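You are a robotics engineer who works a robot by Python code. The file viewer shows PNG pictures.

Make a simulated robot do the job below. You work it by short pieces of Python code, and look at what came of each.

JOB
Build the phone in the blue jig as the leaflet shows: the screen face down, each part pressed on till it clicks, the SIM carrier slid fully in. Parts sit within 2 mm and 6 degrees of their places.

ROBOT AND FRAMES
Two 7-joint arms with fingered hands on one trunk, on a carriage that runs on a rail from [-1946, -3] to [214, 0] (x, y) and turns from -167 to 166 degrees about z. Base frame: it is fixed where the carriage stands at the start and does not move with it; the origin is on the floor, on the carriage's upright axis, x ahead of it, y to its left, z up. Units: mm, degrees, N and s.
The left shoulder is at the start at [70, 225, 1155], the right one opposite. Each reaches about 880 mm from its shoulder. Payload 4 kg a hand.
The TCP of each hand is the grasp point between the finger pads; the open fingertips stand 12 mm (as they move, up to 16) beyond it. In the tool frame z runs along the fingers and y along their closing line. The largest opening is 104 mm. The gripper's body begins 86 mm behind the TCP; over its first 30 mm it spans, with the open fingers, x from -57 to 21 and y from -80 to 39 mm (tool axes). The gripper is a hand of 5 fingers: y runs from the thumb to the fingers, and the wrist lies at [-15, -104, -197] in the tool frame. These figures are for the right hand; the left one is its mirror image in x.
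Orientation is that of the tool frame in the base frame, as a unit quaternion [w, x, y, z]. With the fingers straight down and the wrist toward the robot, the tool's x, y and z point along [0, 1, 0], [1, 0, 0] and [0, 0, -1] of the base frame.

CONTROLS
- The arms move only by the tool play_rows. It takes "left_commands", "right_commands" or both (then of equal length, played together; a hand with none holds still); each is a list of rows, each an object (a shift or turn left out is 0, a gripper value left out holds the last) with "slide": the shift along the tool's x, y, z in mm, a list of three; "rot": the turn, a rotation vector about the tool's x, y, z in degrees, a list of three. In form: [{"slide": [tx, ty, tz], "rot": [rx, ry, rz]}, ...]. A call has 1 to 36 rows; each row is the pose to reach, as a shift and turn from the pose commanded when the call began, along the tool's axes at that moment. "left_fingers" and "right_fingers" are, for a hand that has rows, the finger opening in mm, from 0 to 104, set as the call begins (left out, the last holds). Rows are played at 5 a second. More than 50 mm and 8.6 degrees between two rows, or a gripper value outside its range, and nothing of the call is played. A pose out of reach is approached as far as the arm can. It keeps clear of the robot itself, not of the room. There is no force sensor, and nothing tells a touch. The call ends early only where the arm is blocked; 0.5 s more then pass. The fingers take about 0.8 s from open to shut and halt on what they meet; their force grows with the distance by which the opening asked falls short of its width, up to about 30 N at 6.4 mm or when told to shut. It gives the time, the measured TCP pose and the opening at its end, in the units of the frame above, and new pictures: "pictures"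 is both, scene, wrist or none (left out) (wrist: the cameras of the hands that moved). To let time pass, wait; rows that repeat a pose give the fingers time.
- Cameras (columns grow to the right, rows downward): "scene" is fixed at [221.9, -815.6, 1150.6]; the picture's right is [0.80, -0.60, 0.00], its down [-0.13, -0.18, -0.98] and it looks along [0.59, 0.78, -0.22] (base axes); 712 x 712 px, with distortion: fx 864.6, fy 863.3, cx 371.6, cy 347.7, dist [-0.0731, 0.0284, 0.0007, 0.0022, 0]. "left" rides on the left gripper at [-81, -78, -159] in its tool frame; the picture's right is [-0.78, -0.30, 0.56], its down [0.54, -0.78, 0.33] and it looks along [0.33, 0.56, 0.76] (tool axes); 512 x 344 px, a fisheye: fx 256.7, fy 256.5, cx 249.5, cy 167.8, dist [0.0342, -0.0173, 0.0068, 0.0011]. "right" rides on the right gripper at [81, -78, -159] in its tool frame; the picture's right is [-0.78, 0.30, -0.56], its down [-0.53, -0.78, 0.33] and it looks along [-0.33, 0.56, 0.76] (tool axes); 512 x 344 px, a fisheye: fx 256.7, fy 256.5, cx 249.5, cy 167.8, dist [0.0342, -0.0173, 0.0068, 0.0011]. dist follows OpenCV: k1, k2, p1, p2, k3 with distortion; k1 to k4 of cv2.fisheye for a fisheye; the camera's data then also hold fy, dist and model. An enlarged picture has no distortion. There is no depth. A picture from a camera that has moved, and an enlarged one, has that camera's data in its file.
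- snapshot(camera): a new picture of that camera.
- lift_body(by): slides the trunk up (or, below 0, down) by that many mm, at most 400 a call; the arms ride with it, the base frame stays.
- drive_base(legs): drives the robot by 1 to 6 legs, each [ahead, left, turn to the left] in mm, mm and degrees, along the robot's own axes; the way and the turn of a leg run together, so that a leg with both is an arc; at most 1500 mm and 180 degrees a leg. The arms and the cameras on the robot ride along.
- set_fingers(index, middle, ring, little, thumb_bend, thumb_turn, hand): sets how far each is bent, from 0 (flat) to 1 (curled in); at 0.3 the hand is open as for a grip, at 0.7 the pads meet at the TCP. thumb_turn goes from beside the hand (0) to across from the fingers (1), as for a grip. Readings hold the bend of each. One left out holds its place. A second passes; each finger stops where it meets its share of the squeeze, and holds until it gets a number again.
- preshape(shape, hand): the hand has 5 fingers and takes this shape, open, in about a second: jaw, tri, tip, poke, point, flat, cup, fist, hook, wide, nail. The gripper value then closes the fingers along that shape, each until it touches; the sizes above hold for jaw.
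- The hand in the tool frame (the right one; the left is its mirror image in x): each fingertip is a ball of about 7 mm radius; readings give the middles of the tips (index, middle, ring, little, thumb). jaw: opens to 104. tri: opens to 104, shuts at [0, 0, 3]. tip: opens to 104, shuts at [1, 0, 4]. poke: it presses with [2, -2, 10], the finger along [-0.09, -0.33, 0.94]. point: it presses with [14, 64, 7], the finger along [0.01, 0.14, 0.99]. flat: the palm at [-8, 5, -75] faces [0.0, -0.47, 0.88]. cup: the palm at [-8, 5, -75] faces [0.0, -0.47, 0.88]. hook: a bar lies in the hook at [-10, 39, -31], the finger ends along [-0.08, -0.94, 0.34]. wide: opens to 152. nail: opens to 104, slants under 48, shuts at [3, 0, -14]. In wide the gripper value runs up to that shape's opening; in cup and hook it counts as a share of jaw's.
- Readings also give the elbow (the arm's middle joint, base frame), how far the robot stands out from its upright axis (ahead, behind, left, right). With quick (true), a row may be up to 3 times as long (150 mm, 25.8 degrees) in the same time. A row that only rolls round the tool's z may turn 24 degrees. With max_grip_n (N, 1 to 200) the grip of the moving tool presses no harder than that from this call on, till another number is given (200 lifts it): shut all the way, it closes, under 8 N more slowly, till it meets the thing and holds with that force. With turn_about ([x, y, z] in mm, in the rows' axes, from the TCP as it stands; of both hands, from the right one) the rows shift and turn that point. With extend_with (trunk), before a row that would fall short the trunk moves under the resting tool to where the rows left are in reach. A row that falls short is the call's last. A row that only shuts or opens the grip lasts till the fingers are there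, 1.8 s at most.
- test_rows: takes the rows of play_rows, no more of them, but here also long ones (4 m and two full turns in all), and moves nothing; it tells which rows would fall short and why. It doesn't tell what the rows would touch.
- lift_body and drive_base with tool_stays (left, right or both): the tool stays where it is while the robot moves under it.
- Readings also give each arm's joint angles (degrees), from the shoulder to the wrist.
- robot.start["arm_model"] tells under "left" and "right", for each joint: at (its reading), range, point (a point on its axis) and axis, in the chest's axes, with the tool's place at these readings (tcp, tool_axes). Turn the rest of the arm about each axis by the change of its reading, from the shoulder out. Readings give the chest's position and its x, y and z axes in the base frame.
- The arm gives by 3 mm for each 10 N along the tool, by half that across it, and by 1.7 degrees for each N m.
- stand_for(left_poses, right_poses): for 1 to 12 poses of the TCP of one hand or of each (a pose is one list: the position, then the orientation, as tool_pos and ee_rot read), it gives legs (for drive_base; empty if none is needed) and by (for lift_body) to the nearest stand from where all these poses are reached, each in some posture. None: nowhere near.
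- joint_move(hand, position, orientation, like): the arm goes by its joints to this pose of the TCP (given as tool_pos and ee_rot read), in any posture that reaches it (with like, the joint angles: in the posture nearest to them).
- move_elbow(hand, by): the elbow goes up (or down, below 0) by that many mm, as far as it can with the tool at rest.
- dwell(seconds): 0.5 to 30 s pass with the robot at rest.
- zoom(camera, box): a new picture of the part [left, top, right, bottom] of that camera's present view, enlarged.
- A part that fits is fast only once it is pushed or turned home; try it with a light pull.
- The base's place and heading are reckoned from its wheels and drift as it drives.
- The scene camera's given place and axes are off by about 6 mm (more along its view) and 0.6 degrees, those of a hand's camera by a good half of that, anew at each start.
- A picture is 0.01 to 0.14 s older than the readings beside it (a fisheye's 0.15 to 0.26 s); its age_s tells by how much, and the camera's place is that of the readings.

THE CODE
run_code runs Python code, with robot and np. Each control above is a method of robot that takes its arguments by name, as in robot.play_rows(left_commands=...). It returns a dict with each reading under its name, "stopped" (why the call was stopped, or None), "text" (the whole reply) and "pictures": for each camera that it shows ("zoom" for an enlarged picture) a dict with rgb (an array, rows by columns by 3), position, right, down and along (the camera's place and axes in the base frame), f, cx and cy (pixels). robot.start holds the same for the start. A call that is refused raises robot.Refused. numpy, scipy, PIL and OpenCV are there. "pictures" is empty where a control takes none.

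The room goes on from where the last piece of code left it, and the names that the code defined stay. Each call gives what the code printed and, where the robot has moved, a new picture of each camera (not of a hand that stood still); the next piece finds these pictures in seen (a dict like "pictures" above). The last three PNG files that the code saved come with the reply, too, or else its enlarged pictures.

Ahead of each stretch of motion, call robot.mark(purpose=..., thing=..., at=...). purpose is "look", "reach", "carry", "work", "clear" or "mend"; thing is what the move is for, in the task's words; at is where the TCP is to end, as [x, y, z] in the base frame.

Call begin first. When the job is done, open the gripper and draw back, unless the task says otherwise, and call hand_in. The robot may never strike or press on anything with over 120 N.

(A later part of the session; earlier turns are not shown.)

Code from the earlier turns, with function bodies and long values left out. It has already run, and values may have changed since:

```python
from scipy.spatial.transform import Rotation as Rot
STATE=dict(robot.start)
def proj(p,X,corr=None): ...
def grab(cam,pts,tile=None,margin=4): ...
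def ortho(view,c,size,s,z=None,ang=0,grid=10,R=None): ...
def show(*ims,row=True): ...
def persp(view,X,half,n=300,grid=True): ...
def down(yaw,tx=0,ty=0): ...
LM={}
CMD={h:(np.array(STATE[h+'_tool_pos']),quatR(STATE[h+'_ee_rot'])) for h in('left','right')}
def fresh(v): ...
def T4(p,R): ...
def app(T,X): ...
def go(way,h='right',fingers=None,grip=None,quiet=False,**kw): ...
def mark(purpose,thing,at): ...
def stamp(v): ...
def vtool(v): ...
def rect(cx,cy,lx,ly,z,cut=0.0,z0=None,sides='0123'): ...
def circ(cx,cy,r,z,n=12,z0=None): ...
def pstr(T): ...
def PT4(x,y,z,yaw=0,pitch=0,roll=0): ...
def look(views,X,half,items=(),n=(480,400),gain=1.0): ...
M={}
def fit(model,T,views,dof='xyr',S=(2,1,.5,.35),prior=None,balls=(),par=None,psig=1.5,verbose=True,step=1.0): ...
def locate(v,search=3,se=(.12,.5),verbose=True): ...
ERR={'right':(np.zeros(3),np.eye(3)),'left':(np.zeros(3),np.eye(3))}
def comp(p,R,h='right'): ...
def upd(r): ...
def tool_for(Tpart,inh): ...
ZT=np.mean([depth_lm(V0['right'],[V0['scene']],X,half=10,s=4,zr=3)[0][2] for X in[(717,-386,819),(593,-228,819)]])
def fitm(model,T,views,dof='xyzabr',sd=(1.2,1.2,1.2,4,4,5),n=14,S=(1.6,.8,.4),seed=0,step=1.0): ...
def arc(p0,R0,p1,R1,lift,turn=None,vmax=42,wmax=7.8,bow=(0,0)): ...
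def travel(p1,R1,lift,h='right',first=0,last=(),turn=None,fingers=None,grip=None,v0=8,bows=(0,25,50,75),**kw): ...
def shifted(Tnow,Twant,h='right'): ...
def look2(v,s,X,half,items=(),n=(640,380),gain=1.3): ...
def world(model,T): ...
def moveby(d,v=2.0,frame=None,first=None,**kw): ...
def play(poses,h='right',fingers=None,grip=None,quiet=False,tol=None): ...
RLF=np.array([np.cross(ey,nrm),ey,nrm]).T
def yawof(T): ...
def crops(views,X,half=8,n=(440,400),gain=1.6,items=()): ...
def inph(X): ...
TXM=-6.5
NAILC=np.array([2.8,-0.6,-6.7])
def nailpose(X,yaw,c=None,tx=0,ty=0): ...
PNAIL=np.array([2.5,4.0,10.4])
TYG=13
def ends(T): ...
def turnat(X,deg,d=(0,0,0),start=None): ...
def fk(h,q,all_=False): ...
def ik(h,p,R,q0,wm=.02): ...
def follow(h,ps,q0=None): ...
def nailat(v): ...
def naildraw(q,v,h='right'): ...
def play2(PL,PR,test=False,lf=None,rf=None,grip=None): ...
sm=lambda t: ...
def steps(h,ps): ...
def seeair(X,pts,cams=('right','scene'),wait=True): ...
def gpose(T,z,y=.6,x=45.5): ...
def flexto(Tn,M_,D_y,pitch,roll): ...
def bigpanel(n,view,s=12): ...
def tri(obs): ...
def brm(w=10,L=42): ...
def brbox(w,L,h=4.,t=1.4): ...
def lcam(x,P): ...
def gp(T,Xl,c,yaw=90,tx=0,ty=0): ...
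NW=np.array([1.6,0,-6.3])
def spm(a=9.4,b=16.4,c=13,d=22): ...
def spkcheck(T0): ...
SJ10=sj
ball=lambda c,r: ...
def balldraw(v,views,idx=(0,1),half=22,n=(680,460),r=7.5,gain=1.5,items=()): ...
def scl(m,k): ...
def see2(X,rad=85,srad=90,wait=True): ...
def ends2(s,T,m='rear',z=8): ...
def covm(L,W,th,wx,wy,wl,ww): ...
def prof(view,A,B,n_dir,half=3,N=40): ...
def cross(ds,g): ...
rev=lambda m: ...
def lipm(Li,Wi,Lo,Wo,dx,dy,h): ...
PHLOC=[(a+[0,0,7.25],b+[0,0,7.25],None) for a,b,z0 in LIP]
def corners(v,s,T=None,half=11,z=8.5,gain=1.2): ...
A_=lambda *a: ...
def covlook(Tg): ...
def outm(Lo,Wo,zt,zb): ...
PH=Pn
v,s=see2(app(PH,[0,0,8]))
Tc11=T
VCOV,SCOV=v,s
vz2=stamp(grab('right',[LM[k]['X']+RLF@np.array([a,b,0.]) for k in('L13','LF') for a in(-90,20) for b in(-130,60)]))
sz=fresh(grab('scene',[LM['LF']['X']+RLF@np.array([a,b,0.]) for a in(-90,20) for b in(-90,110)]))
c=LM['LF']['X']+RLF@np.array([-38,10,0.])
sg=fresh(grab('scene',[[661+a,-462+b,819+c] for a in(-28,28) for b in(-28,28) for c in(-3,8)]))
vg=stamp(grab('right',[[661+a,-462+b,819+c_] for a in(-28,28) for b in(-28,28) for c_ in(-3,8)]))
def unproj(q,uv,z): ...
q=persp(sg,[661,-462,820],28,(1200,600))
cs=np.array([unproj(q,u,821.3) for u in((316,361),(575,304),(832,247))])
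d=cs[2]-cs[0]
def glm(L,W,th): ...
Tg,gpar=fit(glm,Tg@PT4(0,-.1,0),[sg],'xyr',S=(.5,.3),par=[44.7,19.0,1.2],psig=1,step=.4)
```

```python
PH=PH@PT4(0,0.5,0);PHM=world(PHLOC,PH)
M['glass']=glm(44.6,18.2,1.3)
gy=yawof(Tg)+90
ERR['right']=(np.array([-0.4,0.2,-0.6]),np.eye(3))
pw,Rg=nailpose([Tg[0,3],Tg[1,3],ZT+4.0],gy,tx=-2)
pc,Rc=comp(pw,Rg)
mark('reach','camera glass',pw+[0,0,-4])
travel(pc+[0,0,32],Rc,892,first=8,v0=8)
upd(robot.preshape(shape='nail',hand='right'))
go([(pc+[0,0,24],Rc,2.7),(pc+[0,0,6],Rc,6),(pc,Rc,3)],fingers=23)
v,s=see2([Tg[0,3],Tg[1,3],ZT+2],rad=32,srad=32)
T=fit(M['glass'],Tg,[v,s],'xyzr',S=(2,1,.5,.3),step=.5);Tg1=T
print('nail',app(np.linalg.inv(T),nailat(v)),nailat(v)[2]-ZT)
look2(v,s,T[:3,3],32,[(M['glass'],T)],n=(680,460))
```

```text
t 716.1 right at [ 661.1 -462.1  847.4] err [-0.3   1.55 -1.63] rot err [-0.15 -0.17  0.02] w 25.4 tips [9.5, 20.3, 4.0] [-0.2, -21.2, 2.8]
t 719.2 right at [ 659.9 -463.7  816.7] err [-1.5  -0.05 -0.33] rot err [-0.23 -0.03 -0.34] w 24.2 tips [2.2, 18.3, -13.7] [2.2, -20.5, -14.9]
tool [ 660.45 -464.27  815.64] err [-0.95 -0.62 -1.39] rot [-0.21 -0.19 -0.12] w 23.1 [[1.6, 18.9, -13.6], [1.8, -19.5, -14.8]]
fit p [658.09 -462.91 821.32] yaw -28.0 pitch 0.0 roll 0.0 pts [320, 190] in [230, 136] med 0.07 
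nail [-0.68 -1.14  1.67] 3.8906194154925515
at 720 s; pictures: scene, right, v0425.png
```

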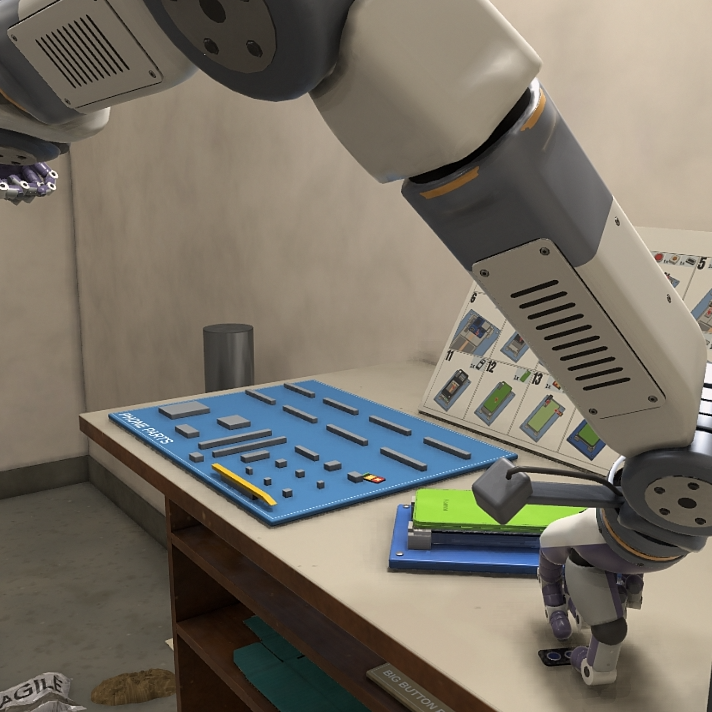

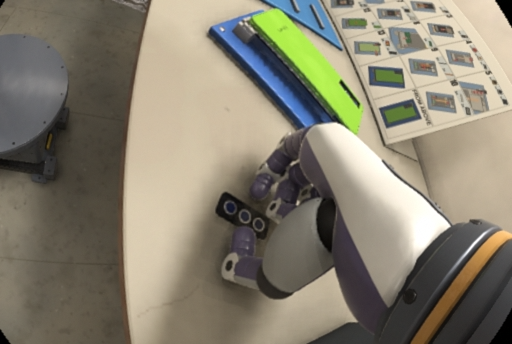

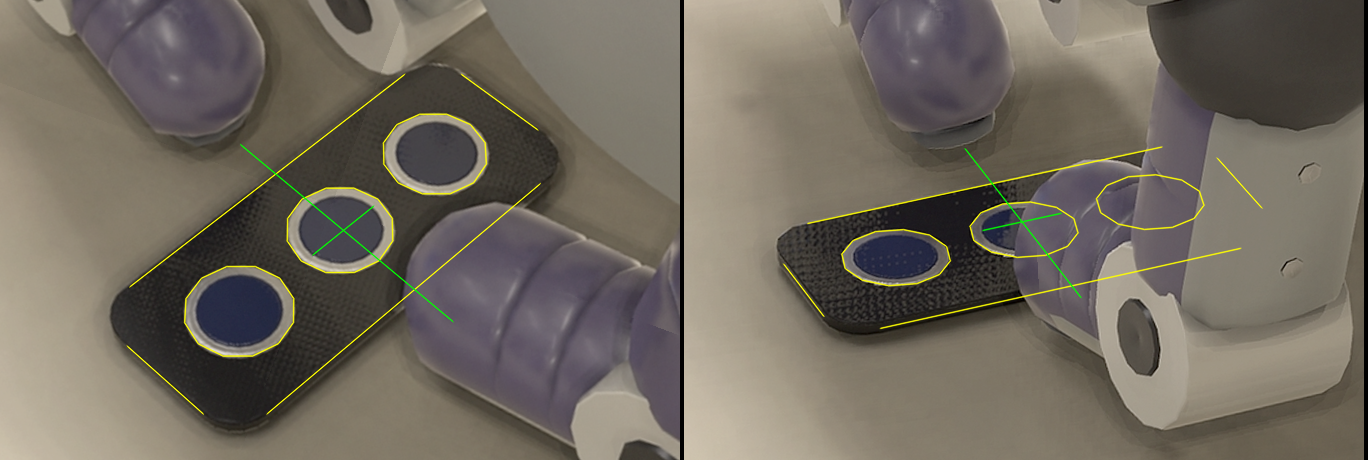

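```python
moveby([0.7,1.0,-3.3],v=1.3,frame=Tg1[:3,:3])
play([CMD['right']]*2,fingers=0,grip=4.5,quiet=True)
v,s=see2(Tg1[:3,3],rad=32,srad=32)
T=fitm(M['glass'],Tg1,[v,s],n=8,sd=(.8,1,.5,2,1,2),step=.5);Tg2=T
print('nail',app(np.linalg.inv(T),nailat(v)),nailat(v)[2]-ZT)
look2(v,s,T[:3,3],28,[(M['glass'],T)],n=(680,460))
```

```text
tool [ 660.92 -463.57  813.11] err [-1.57 -0.47 -0.62] rot [-0.22 -0.19 -0.13] w 13.1 [[4.5, 14.0, -12.7], [2.5, -16.4, -15.3]]
scores [156, 156, 156, 156, 156]
fit p [657.67 -462.00 821.28] yaw -28.0 pitch -0.2 roll 2.8 pts [276, 165] in [241, 117] med 0.05 
nail [ 0.74 -0.74 -1.41] 0.7323291530767619
at 722 s; pictures: scene, right, v0426.png
```

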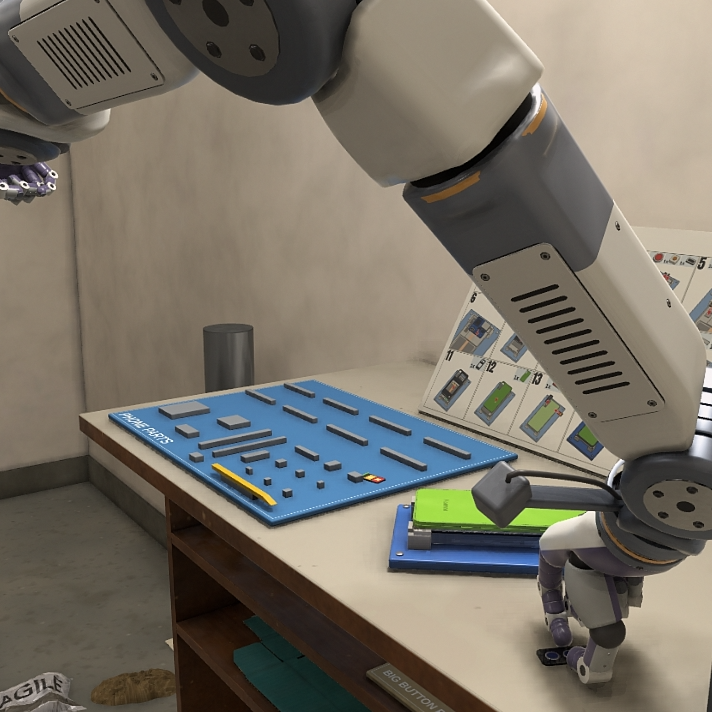

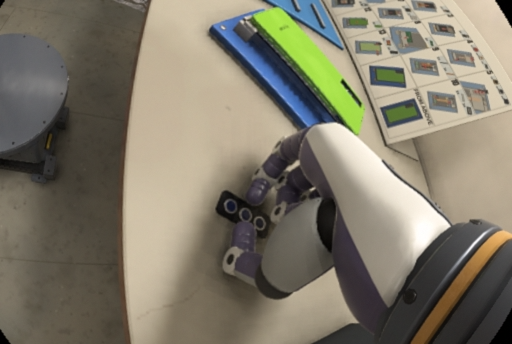

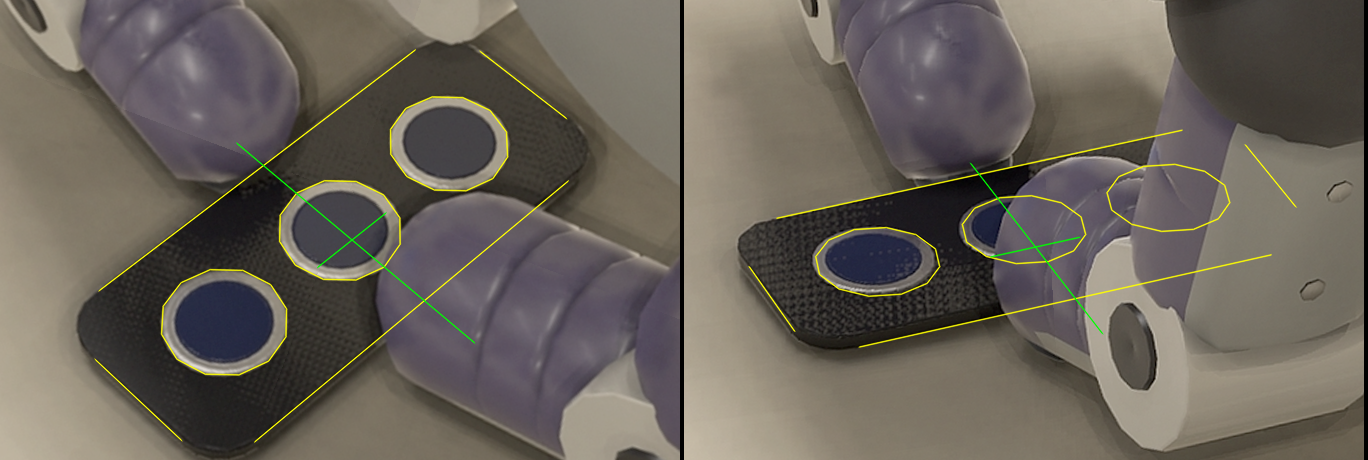

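```python
GL=Tc11@PT4(55.16,26.05,0)
print('window',pstr(np.linalg.inv(PH)@GL))
p,R=CMD['right']
mark('carry','camera glass',GL[:3,3])
INH0=np.linalg.inv(T4(*vtool(v)))@Tg2
go([(p+[0,0,3],R,1.5),(p+[0,0,9],R,3)],quiet=True)
v,s=see2(Tg2[:3,3]+[0,0,8],rad=32,srad=32)
T=fitm(M['glass'],T4(*vtool(v))@INH0,[v,s],n=10,sd=(.8,1,.8,4,2,2),step=.5);Tg3=T
INH=np.linalg.inv(T4(*vtool(v)))@T;print(pstr(np.linalg.inv(INH0)@INH));print('nail',app(np.linalg.inv(T),nailat(v)))
look2(v,s,T[:3,3],28,[(M['glass'],T)],n=(680,460))
```

```text
window p [55.20 25.91 8.33] yaw -0.1 pitch -0.1 roll 0.1
tool [ 661.69 -463.86  821.58] err [-0.8  -0.76 -1.14] rot [-0.2  -0.17 -0.15] w 13.4 [[4.5, 14.0, -12.7], [2.5, -16.4, -15.3]]
scores [160, 160, 160, 160, 160]
fit p [658.49 -462.38 829.55] yaw -27.8 pitch -0.5 roll 3.5 pts [277, 162] in [258, 118] med 0.05 
p [0.02 -0.07 -0.15] yaw 0.2 pitch -0.3 roll 0.7
nail [ 0.72 -0.69 -1.26]
at 724 s; pictures: scene, right, v0427.png
```

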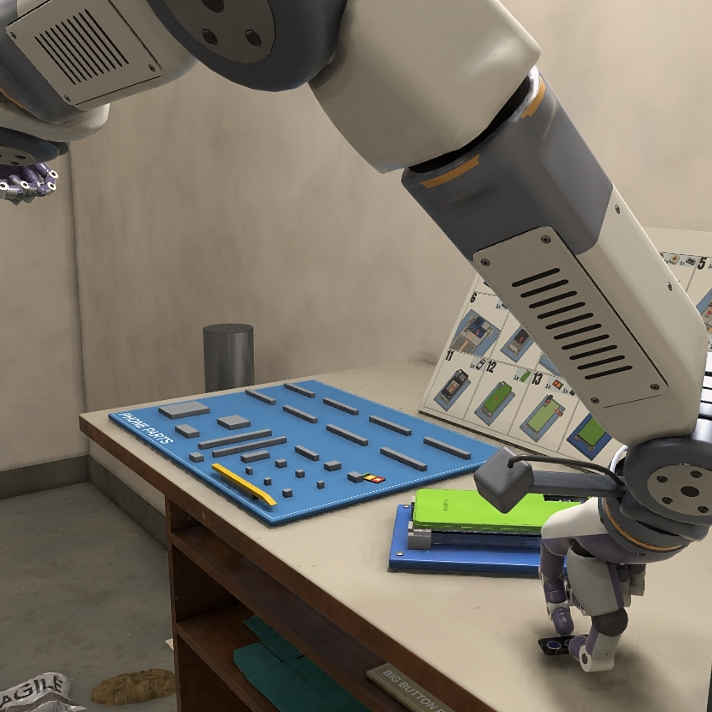

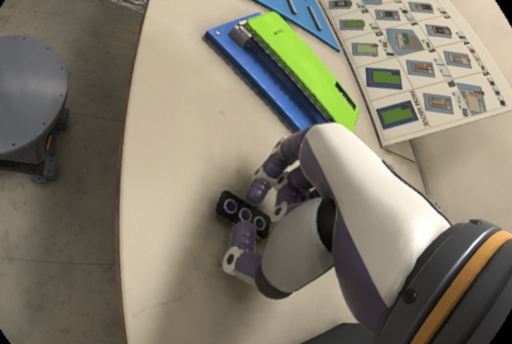

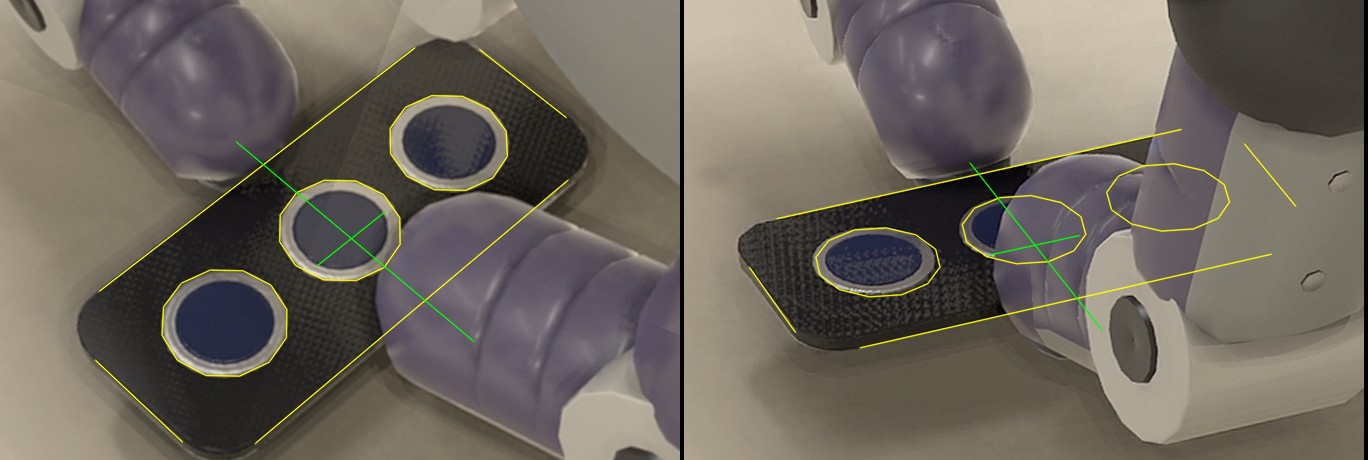

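```python
def glm(L,W,th,h,r):
    return rect(0,0,L,W,0,cut=4,z0=-th)+circ(-13,0,r,h)+circ(0,0,r,h)+circ(13,0,r,h)
T,gp_=fit(glm,Tg3@PT4(0,-.2,-.2,0,0,-3),[v,s],'xyzabr',S=(.5,.35,.3),par=[44.7,19.0,1.3,.35,5.0],psig=.25,step=.4)
M['glass']=glm(*gp_);Tg3=T
Tflat=fit(M['glass'],Tg@PT4(0,-.3,0),[sg],'xyabr',S=(.5,.3),step=.4)
INH=np.linalg.inv(T4(*vtool(v)))@T
GLf=PT4(*GL[:3,3],yawof(GL))
Tw=GLf@PT4(0,0,2.4+4.5)
ERR['right']=(np.array([-0.4,-0.2,-0.6]),np.eye(3))
pt,Rt=comp(*tool_for(Tw,INH))
print(pt,np.degrees(Rot.from_matrix(down(yawof(GL)+90,0,0).T@Rt).as_rotvec()))
look2(v,s,T[:3,3],28,[(M['glass'],T)],n=(680,460))
```

```text
fit p [658.10 -462.53 829.68] yaw -27.9 pitch -0.7 roll 1.7 pts [338, 207] in [300, 152] med 0.03 [44.28 19.2   1.11  0.44  5.02]
fit p [657.67 -463.24 821.30] yaw -28.6 pitch -0.3 roll 0.1 pts [450] in [397] med 0.02 
[ 813.69 -324.28  855.96] [-0.16  0.41  0.3 ]
at 724 s; pictures: v0428.png
```

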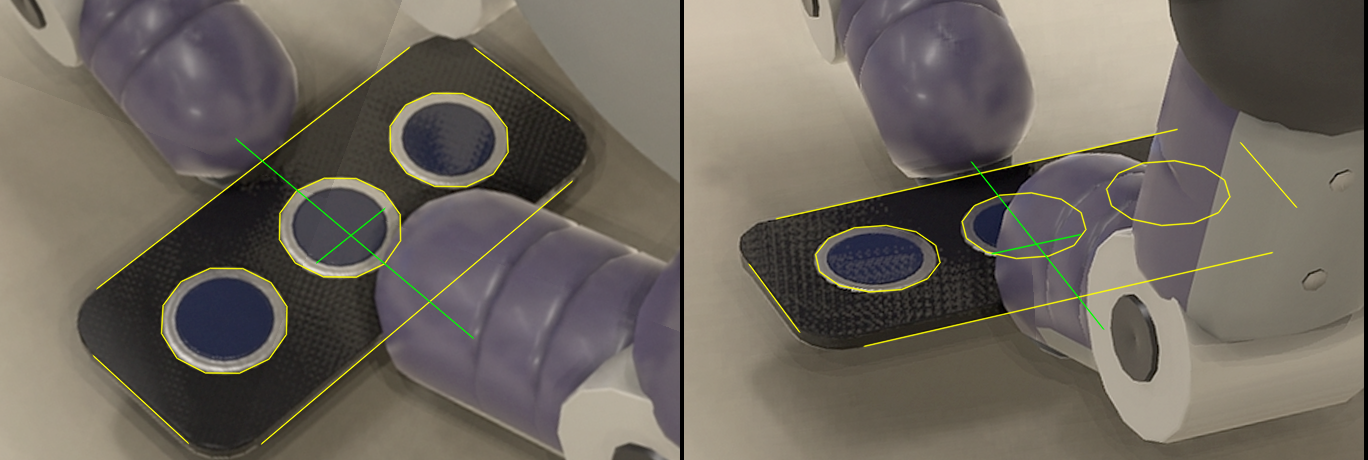

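```python
p,R=CMD['right']
ps=arc(p+[0,0,22],R,pt+[0,0,5],Rt,876,vmax=24)
print([(int(inph(q_)[1]),int(inph(q_)[2]+6.7)) for q_,_ in ps])
mark('carry','camera glass',pt+[0,0,-4.5])
travel(pt+[0,0,5],Rt,876,first=22,v0=8,last=[(pt,Rt,2.5)],vmax=24)
v,s=see2(GL[:3,3],rad=40,srad=45)
T=fitm(M['glass'],T4(*vtool(v))@INH,[v,s],n=8,sd=(.6,.6,.6,2,1,1),step=.5);Tg4=T
print(pstr(np.linalg.inv(INH)@np.linalg.inv(T4(*vtool(v)))@T));print('in window frame',pstr(np.linalg.inv(GLf)@T))
look2(v,s,GL[:3,3],36,[(M['glass'],T),(M['cover'],Tc11)],n=(680,460))
```

```text
[(-173, 12), (-154, 23), (-133, 28), (-111, 32), (-89, 33), (-68, 34), (-46, 34), (-24, 33), (-2, 30), (18, 25), (26, 19)]
t 728.1 right at [ 815.2 -325.5  855.4] err [ 1.51 -1.22 -0.56] rot err [-0.29 -0.24 -0.14] w 13.4 tips [4.5, 14.0, -12.7] [2.0, -16.7, -15.2]
edges 56 in 30 marks 22 e [-0.03 -0.07  0.07 -0.74 -0.16  0.47]
tool [ 814.04 -325.44  855.02] err [ 0.34 -1.16 -0.94] rot [-0.33 -0.21 -0.06] w 13.4 [[4.5, 14.0, -12.7], [2.0, -16.7, -15.2]]
scores [170, 170, 170, 170, 170]
fit p [811.72 -323.69 863.06] yaw -37.5 pitch -2.7 roll -1.7 pts [287, 172] in [252, 125] med 0.05 
p [0.90 0.00 -0.09] yaw 4.5 pitch -2.4 roll -1.5
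in window frame p [2.05 -0.20 6.46] yaw 4.4 pitch -2.7 roll -1.7
at 729 s; pictures: scene, right, v0429.png
```

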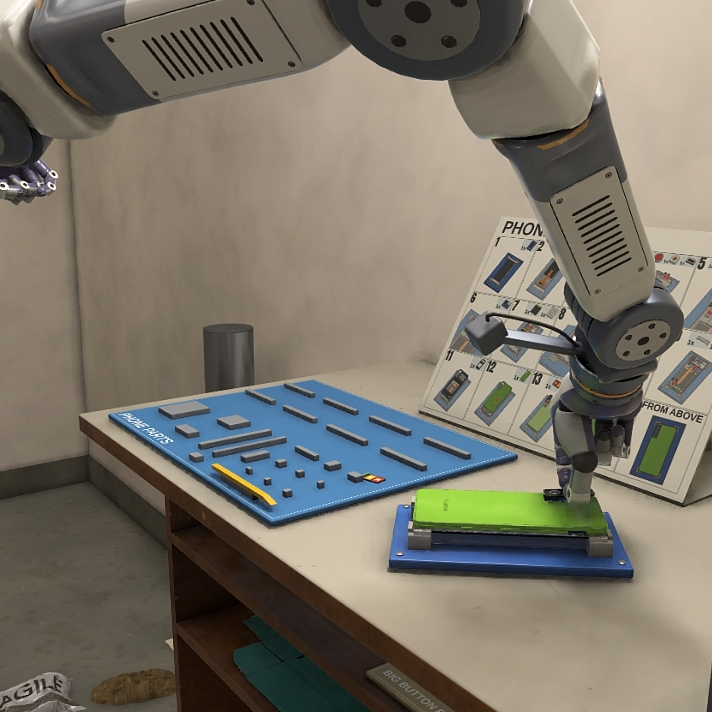

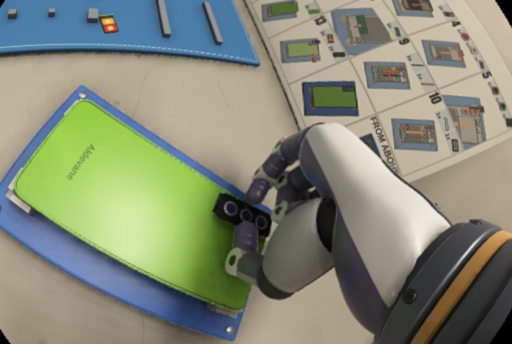

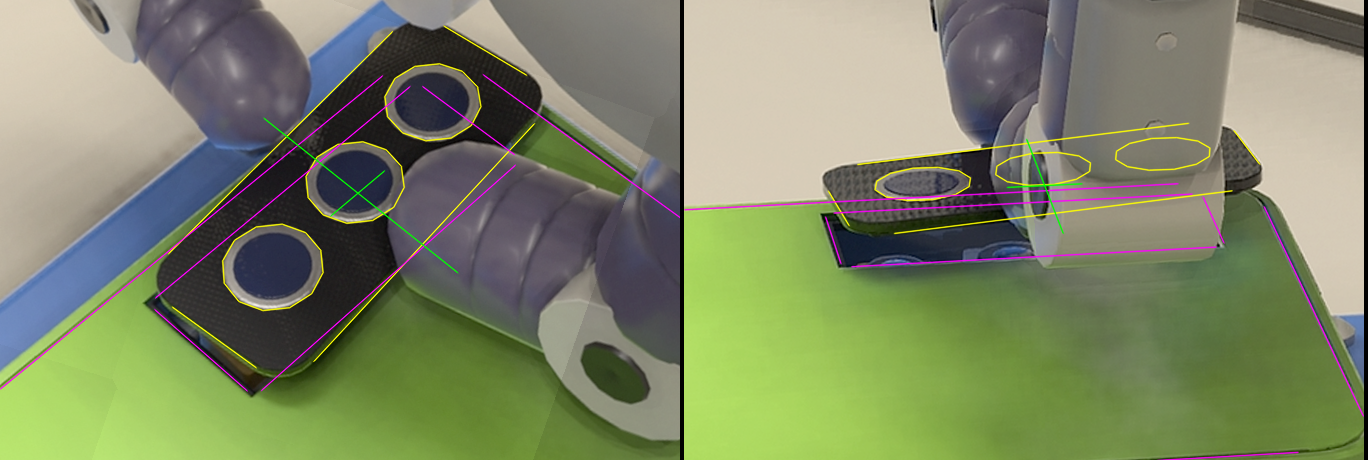

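```python
wm=lambda L,W:rect(0,0,L,W,0,cut=1.5)
Tw_,wp=fit(wm,GLf,[SCOV],'xy',S=(1.2,.6,.3),par=[42,16.4],psig=1,step=.5);print(pstr(np.linalg.inv(PH)@Tw_),wp)
vis=[(A_(-wp[0]/2,-wp[1]/2+1,0),A_(-wp[0]/2,wp[1]/2-1,0),None),(A_(-wp[0]/2+.5,-wp[1]/2,0),A_(-wp[0]/2+2.5,-wp[1]/2,0),None),(A_(-wp[0]/2+.5,wp[1]/2,0),A_(-wp[0]/2+2.5,wp[1]/2,0),None)]
Tv=fit(vis,Tw_,[v],'xy',S=(.8,.4,.3),step=.3);print(pstr(np.linalg.inv(Tw_)@Tv))
look([SCOV],GL[:3,3],28,[(wm(*wp),Tw_)],n=(1100,360),gain=1.4)
look([v,s],app(Tw_,[-19,0,0]),13,[(wm(*wp),Tw_)],n=(680,500),gain=1.4)
```

```text
fit p [810.17 -321.91 856.60] yaw -41.9 pitch 0.0 roll 0.0 pts [200] in [195] med 0.02 [40.96 15.81]
p [54.91 26.01 8.33] yaw -0.1 pitch 0.0 roll 0.0 [40.96 15.81]
fit p [810.41 -321.91 856.60] yaw -41.9 pitch 0.0 roll 0.0 pts [58] in [57] med 0.02 
p [0.18 0.16 0.00] yaw 0.0 pitch 0.0 roll 0.0
at 729 s; pictures: v0430.png, v0431.png
```

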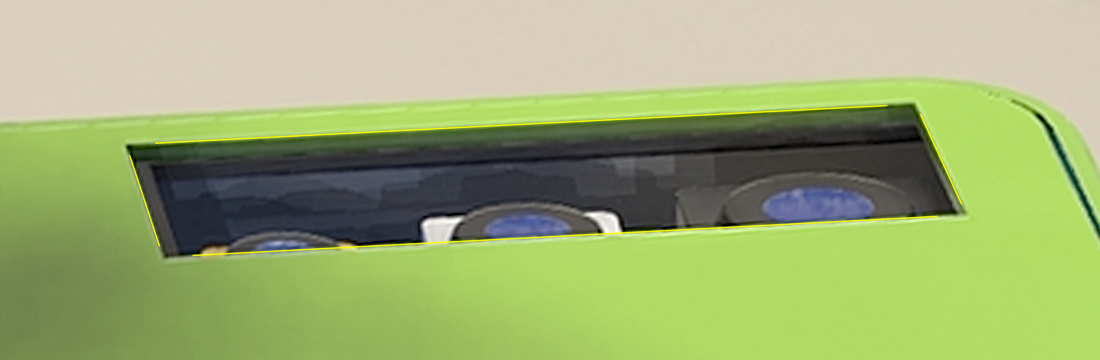

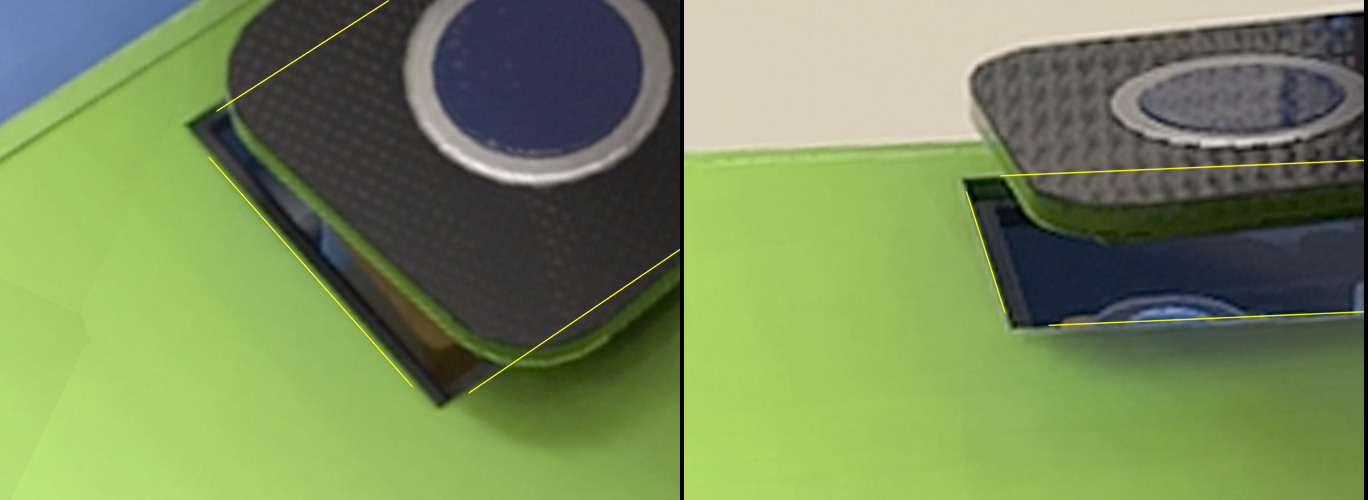

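```python
GLf=Tw_@PT4(0.05,0.05,0);WIN=wm(*wp)
Tw=GLf@PT4(0,0,3.7,0,0,-0.5)
p3,R3=shifted(Tg4,Tw)
mark('carry','camera glass',p3+[0,0,-1.3])
go([(p3+[0,0,1.5],R3,1.5),(p3,R3,.8)],wmax=1.6,quiet=True)
def glook(Tg):
    v,s=see2(GL[:3,3],rad=40,srad=45)
    T=fitm(M['glass'],Tg,[v,s],n=8,sd=(.6,.6,.6,2,1,1),step=.5)
    print('in window frame',pstr(np.linalg.inv(GLf)@T),'nail',app(np.linalg.inv(T),nailat(v)))
    look2(v,s,GL[:3,3],30,[(M['glass'],T),(WIN,GLf)],n=(680,460));return v,s,T
v,s,Tg5=glook(Tw)
```

```text
edges 76 in 40 marks 24 e [-0.02 -0.02 -0.04  0.04 -0.09 -0.38]
tool [ 811.25 -323.09  853.02] err [-0.76 -0.79 -0.11] rot [-0.08 -0.02 -0.13] w 12.9 [[4.5, 14.0, -12.7], [2.0, -16.7, -15.2]]
scores [172, 171, 171, 171, 170]
fit p [808.80 -321.26 861.02] yaw -44.7 pitch 1.4 roll 1.4 pts [282, 188] in [257, 143] med 0.05 
in window frame p [-1.51 -0.48 4.41] yaw -2.9 pitch 1.4 roll 1.4 nail [ 0.61 -0.24 -1.15]
at 731 s; pictures: scene, right, v0432.png
```

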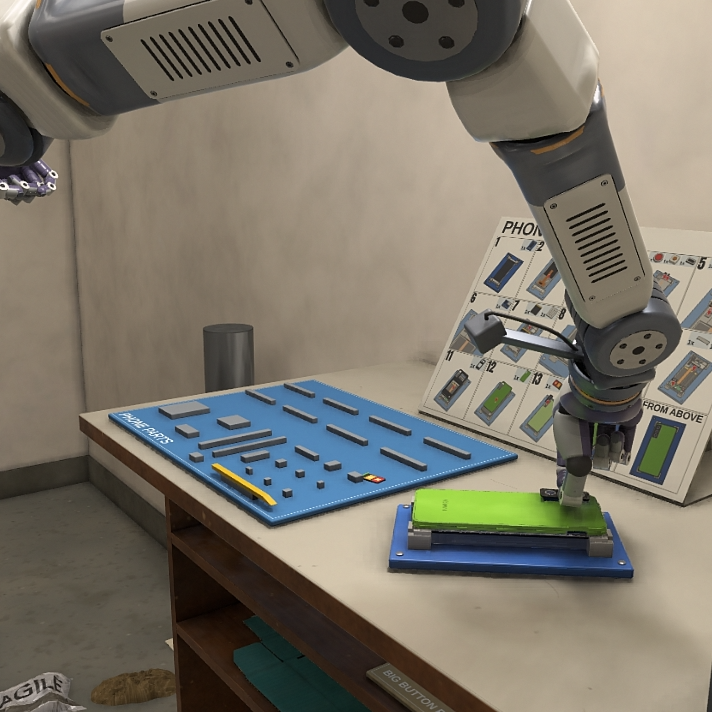

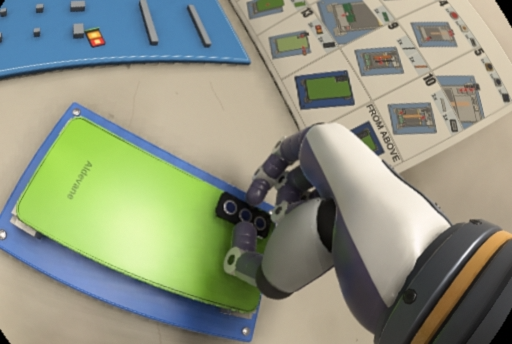

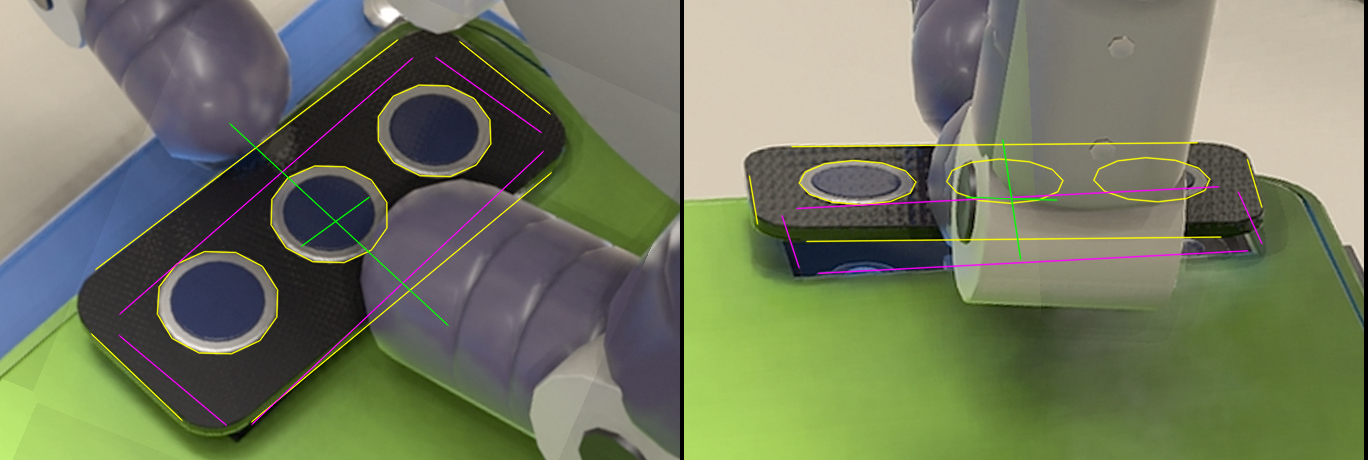

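```python
Tw=GLf@PT4(0,0,3.0,0,0.4,0.6)
p3,R3=shifted(Tg5,Tw)
go([(p3+[0,0,0.7],R3,.9),(p3,R3,.7)],wmax=1.2,quiet=True)
v,s,Tg6=glook(Tw)
```

```text
edges 52 in 32 marks 24 e [-0.05  0.06 -0.01 -0.6  -0.09 -0.77]
tool [ 813.11 -323.49  850.79] err [-0.43 -0.53 -0.96] rot [ 0.29 -0.    0.02] w 12.9 [[4.5, 14.0, -12.7], [2.9, -16.0, -15.7]]
scores [166, 165, 165, 165, 165]
fit p [810.57 -321.71 858.77] yaw -42.1 pitch 0.4 roll 1.2 pts [266, 173] in [245, 124] med 0.05 
in window frame p [0.11 0.36 2.16] yaw -0.2 pitch 0.4 roll 1.2 nail [ 0.55 -0.24 -1.16]
at 732 s; pictures: scene, right, v0433.png
```

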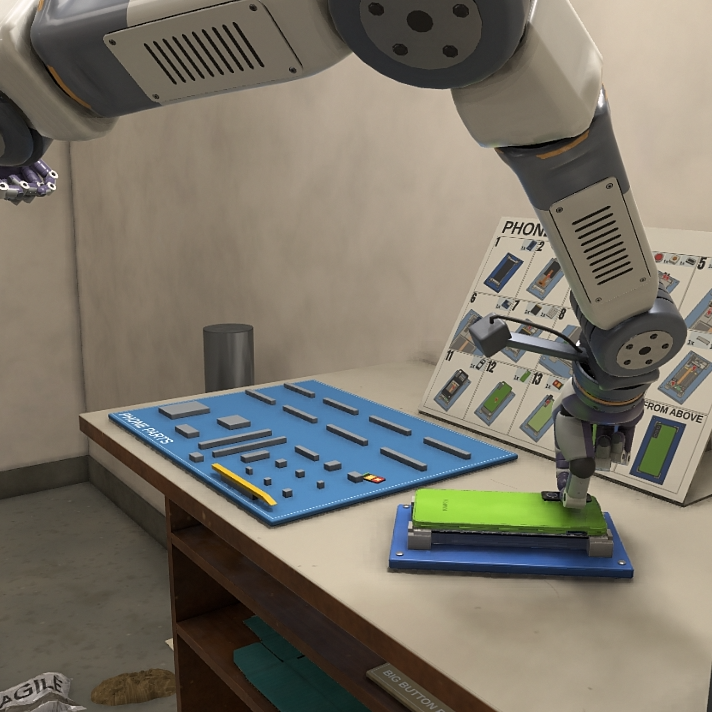

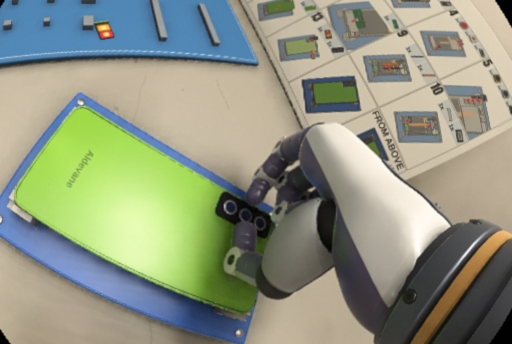

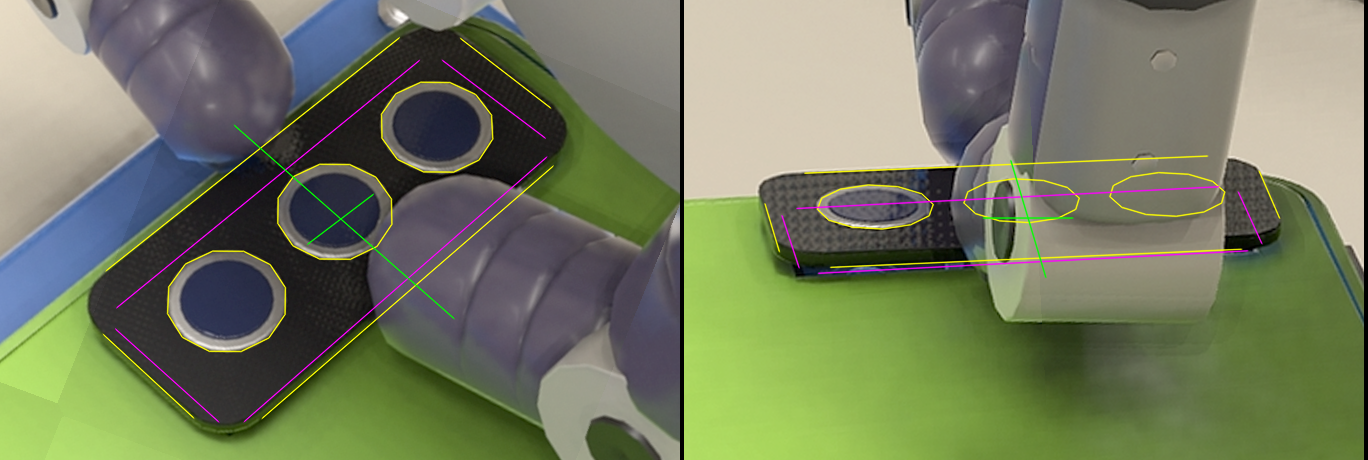

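```python
moveby([0,-0.55,0],v=0.4)
mark('clear','camera glass',CMD['right'][0])
play([CMD['right']]*2,fingers=20,quiet=True)
v,s,Tg7=glook(GLf@PT4(0,0,2.2))
print(STATE['right_fingertips'],inph(vtool(v)[0]))
```

```text
edges 52 in 32 marks 24 e [-0.04  0.07 -0.01 -0.59 -0.16 -0.75]
tool [ 813.11 -323.45  850.8 ] err [-0.07 -0.08 -0.95] rot [0.29 0.01 0.02] w 20.4 [[1.8, 18.3, -13.0], [2.7, -19.1, -14.3]]
scores [189, 189, 189, 189, 189]
fit p [810.38 -321.53 859.02] yaw -44.3 pitch -0.6 roll 0.4 pts [318, 166] in [290, 123] med 0.04 
in window frame p [-0.15 0.37 2.41] yaw -2.4 pitch -0.6 roll 0.4 nail [ 0.76 -0.17 -1.42]
[[1.8, 18.3, -13.0], [-9.0, -3.7, -47.1], [-24.5, -7.7, -55.5], [-35.7, -7.3, -61.8], [2.7, -19.1, -14.3]] [58.11 26.82  2.53]
at 735 s; pictures: scene, right, v0434.png
```

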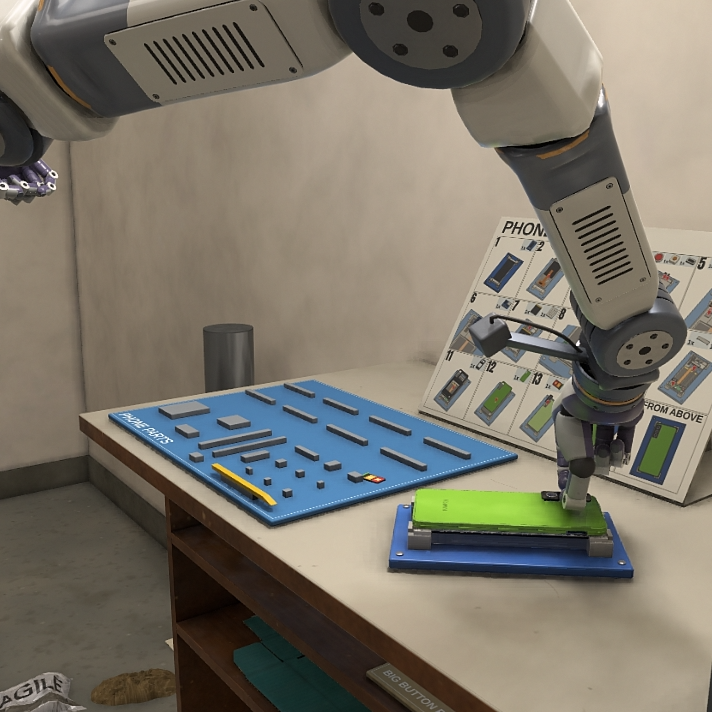

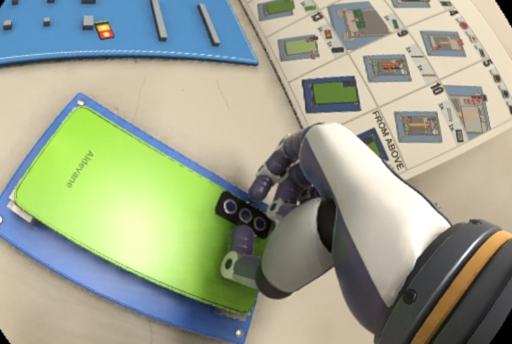

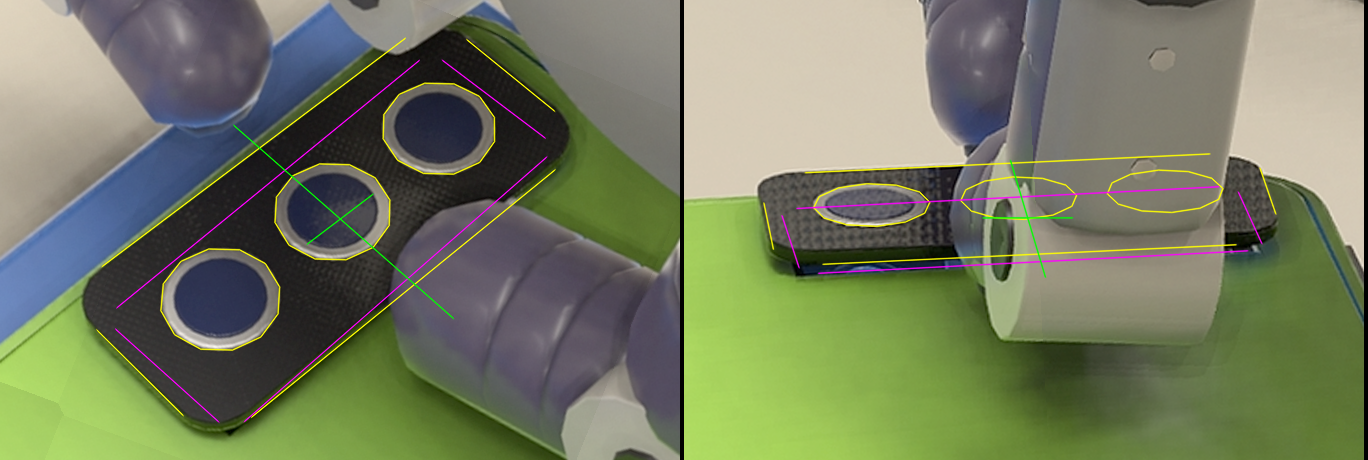

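```python
mark('mend','camera glass',CMD['right'][0]+PH[:3,:3]@[-14.5,-4,0])
p,R=CMD['right'];Rp=PH[:3,:3]
go([(p+Rp@[-14.5,-1.2,0.2],R,4),(p+Rp@[-14.5,-2.6,0.2],R,0.7)],quiet=True)
v,s,Tg8=glook(Tg7)
p,R=vtool(v);print(app(np.linalg.inv(GLf),p+R@np.array(STATE['right_fingertips'][0])))
Q=crops([v,s],app(Tg8,[-14,10,-0.5]),half=9,n=(660,460),items=[(M['glass'],Tg8)])
```

```text
edges 63 in 34 marks 25 e [-0.01  0.01  0.02  0.58 -0.11  0.08]
tool [ 799.87 -316.06  851.86] err [-0.76 -0.42 -0.09] rot [ 0.29 -0.01 -0.  ] w 20.4 [[1.8, 18.3, -13.0], [2.7, -19.1, -14.3]]
scores [145, 144, 144, 143, 143]
fit p [810.27 -321.44 859.04] yaw -43.7 pitch 0.6 roll 0.8 pts [218, 179] in [181, 136] med 0.05 
in window frame p [-0.30 0.37 2.44] yaw -1.8 pitch 0.6 roll 0.8 nail [-13.75  -3.97  -0.46]
[-12.3   15.62   8.5 ]
at 737 s; pictures: scene, right, v0435.png, v0436.png
```

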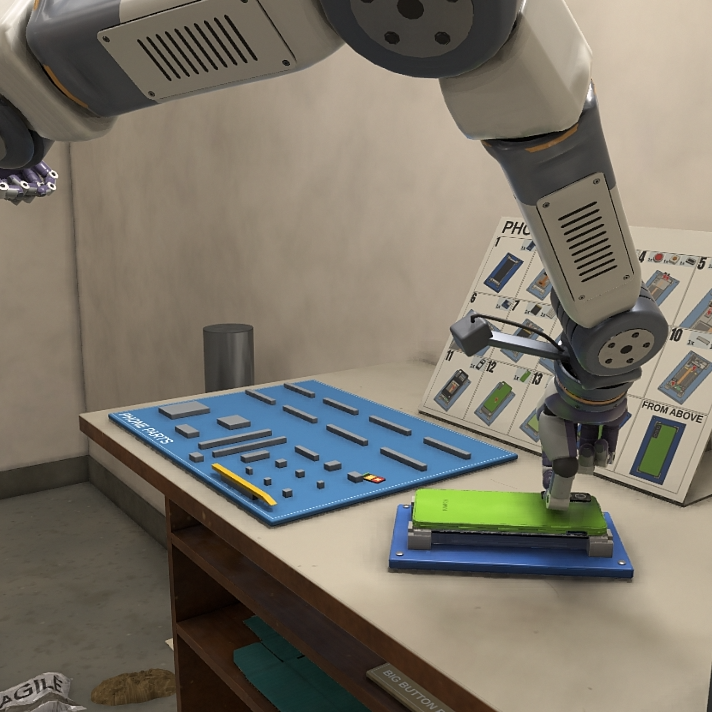

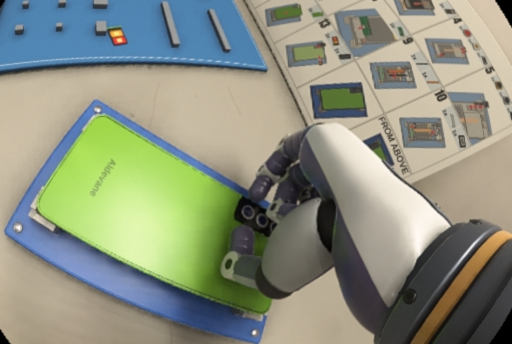

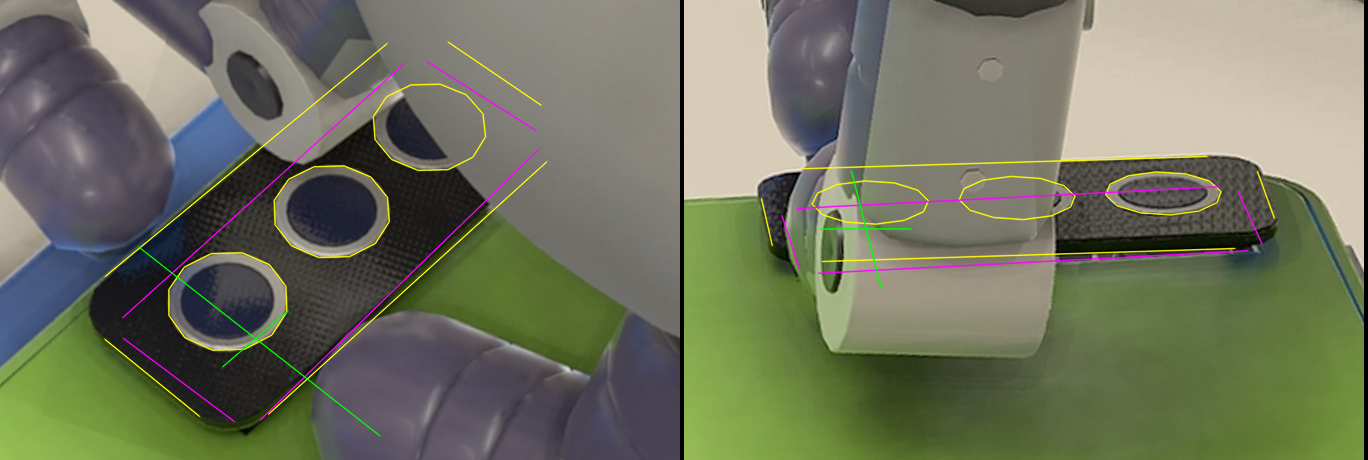

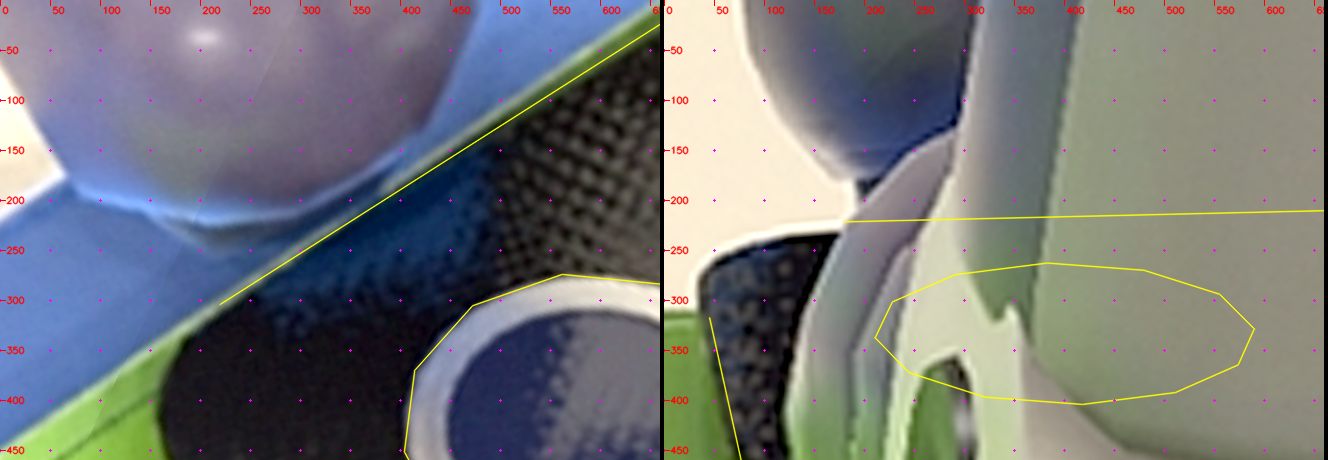

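```python
p,R=CMD['right']
go([(p+Rp@[0,0.3,-0.9],R,0.5),(p+Rp@[0,-0.7,-0.9],R,0.3)],quiet=True)
v,s,Tg9=glook(Tg8)
Q=crops([v,s],app(Tg9,[-14,10,-0.5]),half=9,n=(660,460),items=[(M['glass'],Tg9)])
```

```text
edges 54 in 33 marks 25 e [ 0.01  0.07 -0.03 -0.53 -0.94  0.19]
tool [ 800.01 -315.93  849.82] err [-0.16  0.24 -1.23] rot [ 0.3  -0.    0.01] w 20.4 [[1.8, 18.3, -13.0], [3.0, -17.5, -14.8]]
scores [133, 133, 133, 133, 132]
fit p [810.28 -321.42 859.03] yaw -43.5 pitch 0.6 roll 0.8 pts [182, 185] in [155, 137] med 0.05 
in window frame p [-0.30 0.39 2.42] yaw -1.6 pitch 0.6 roll 0.8 nail [-13.73  -3.78  -2.5 ]
at 739 s; pictures: scene, v0437.png, v0438.png
```

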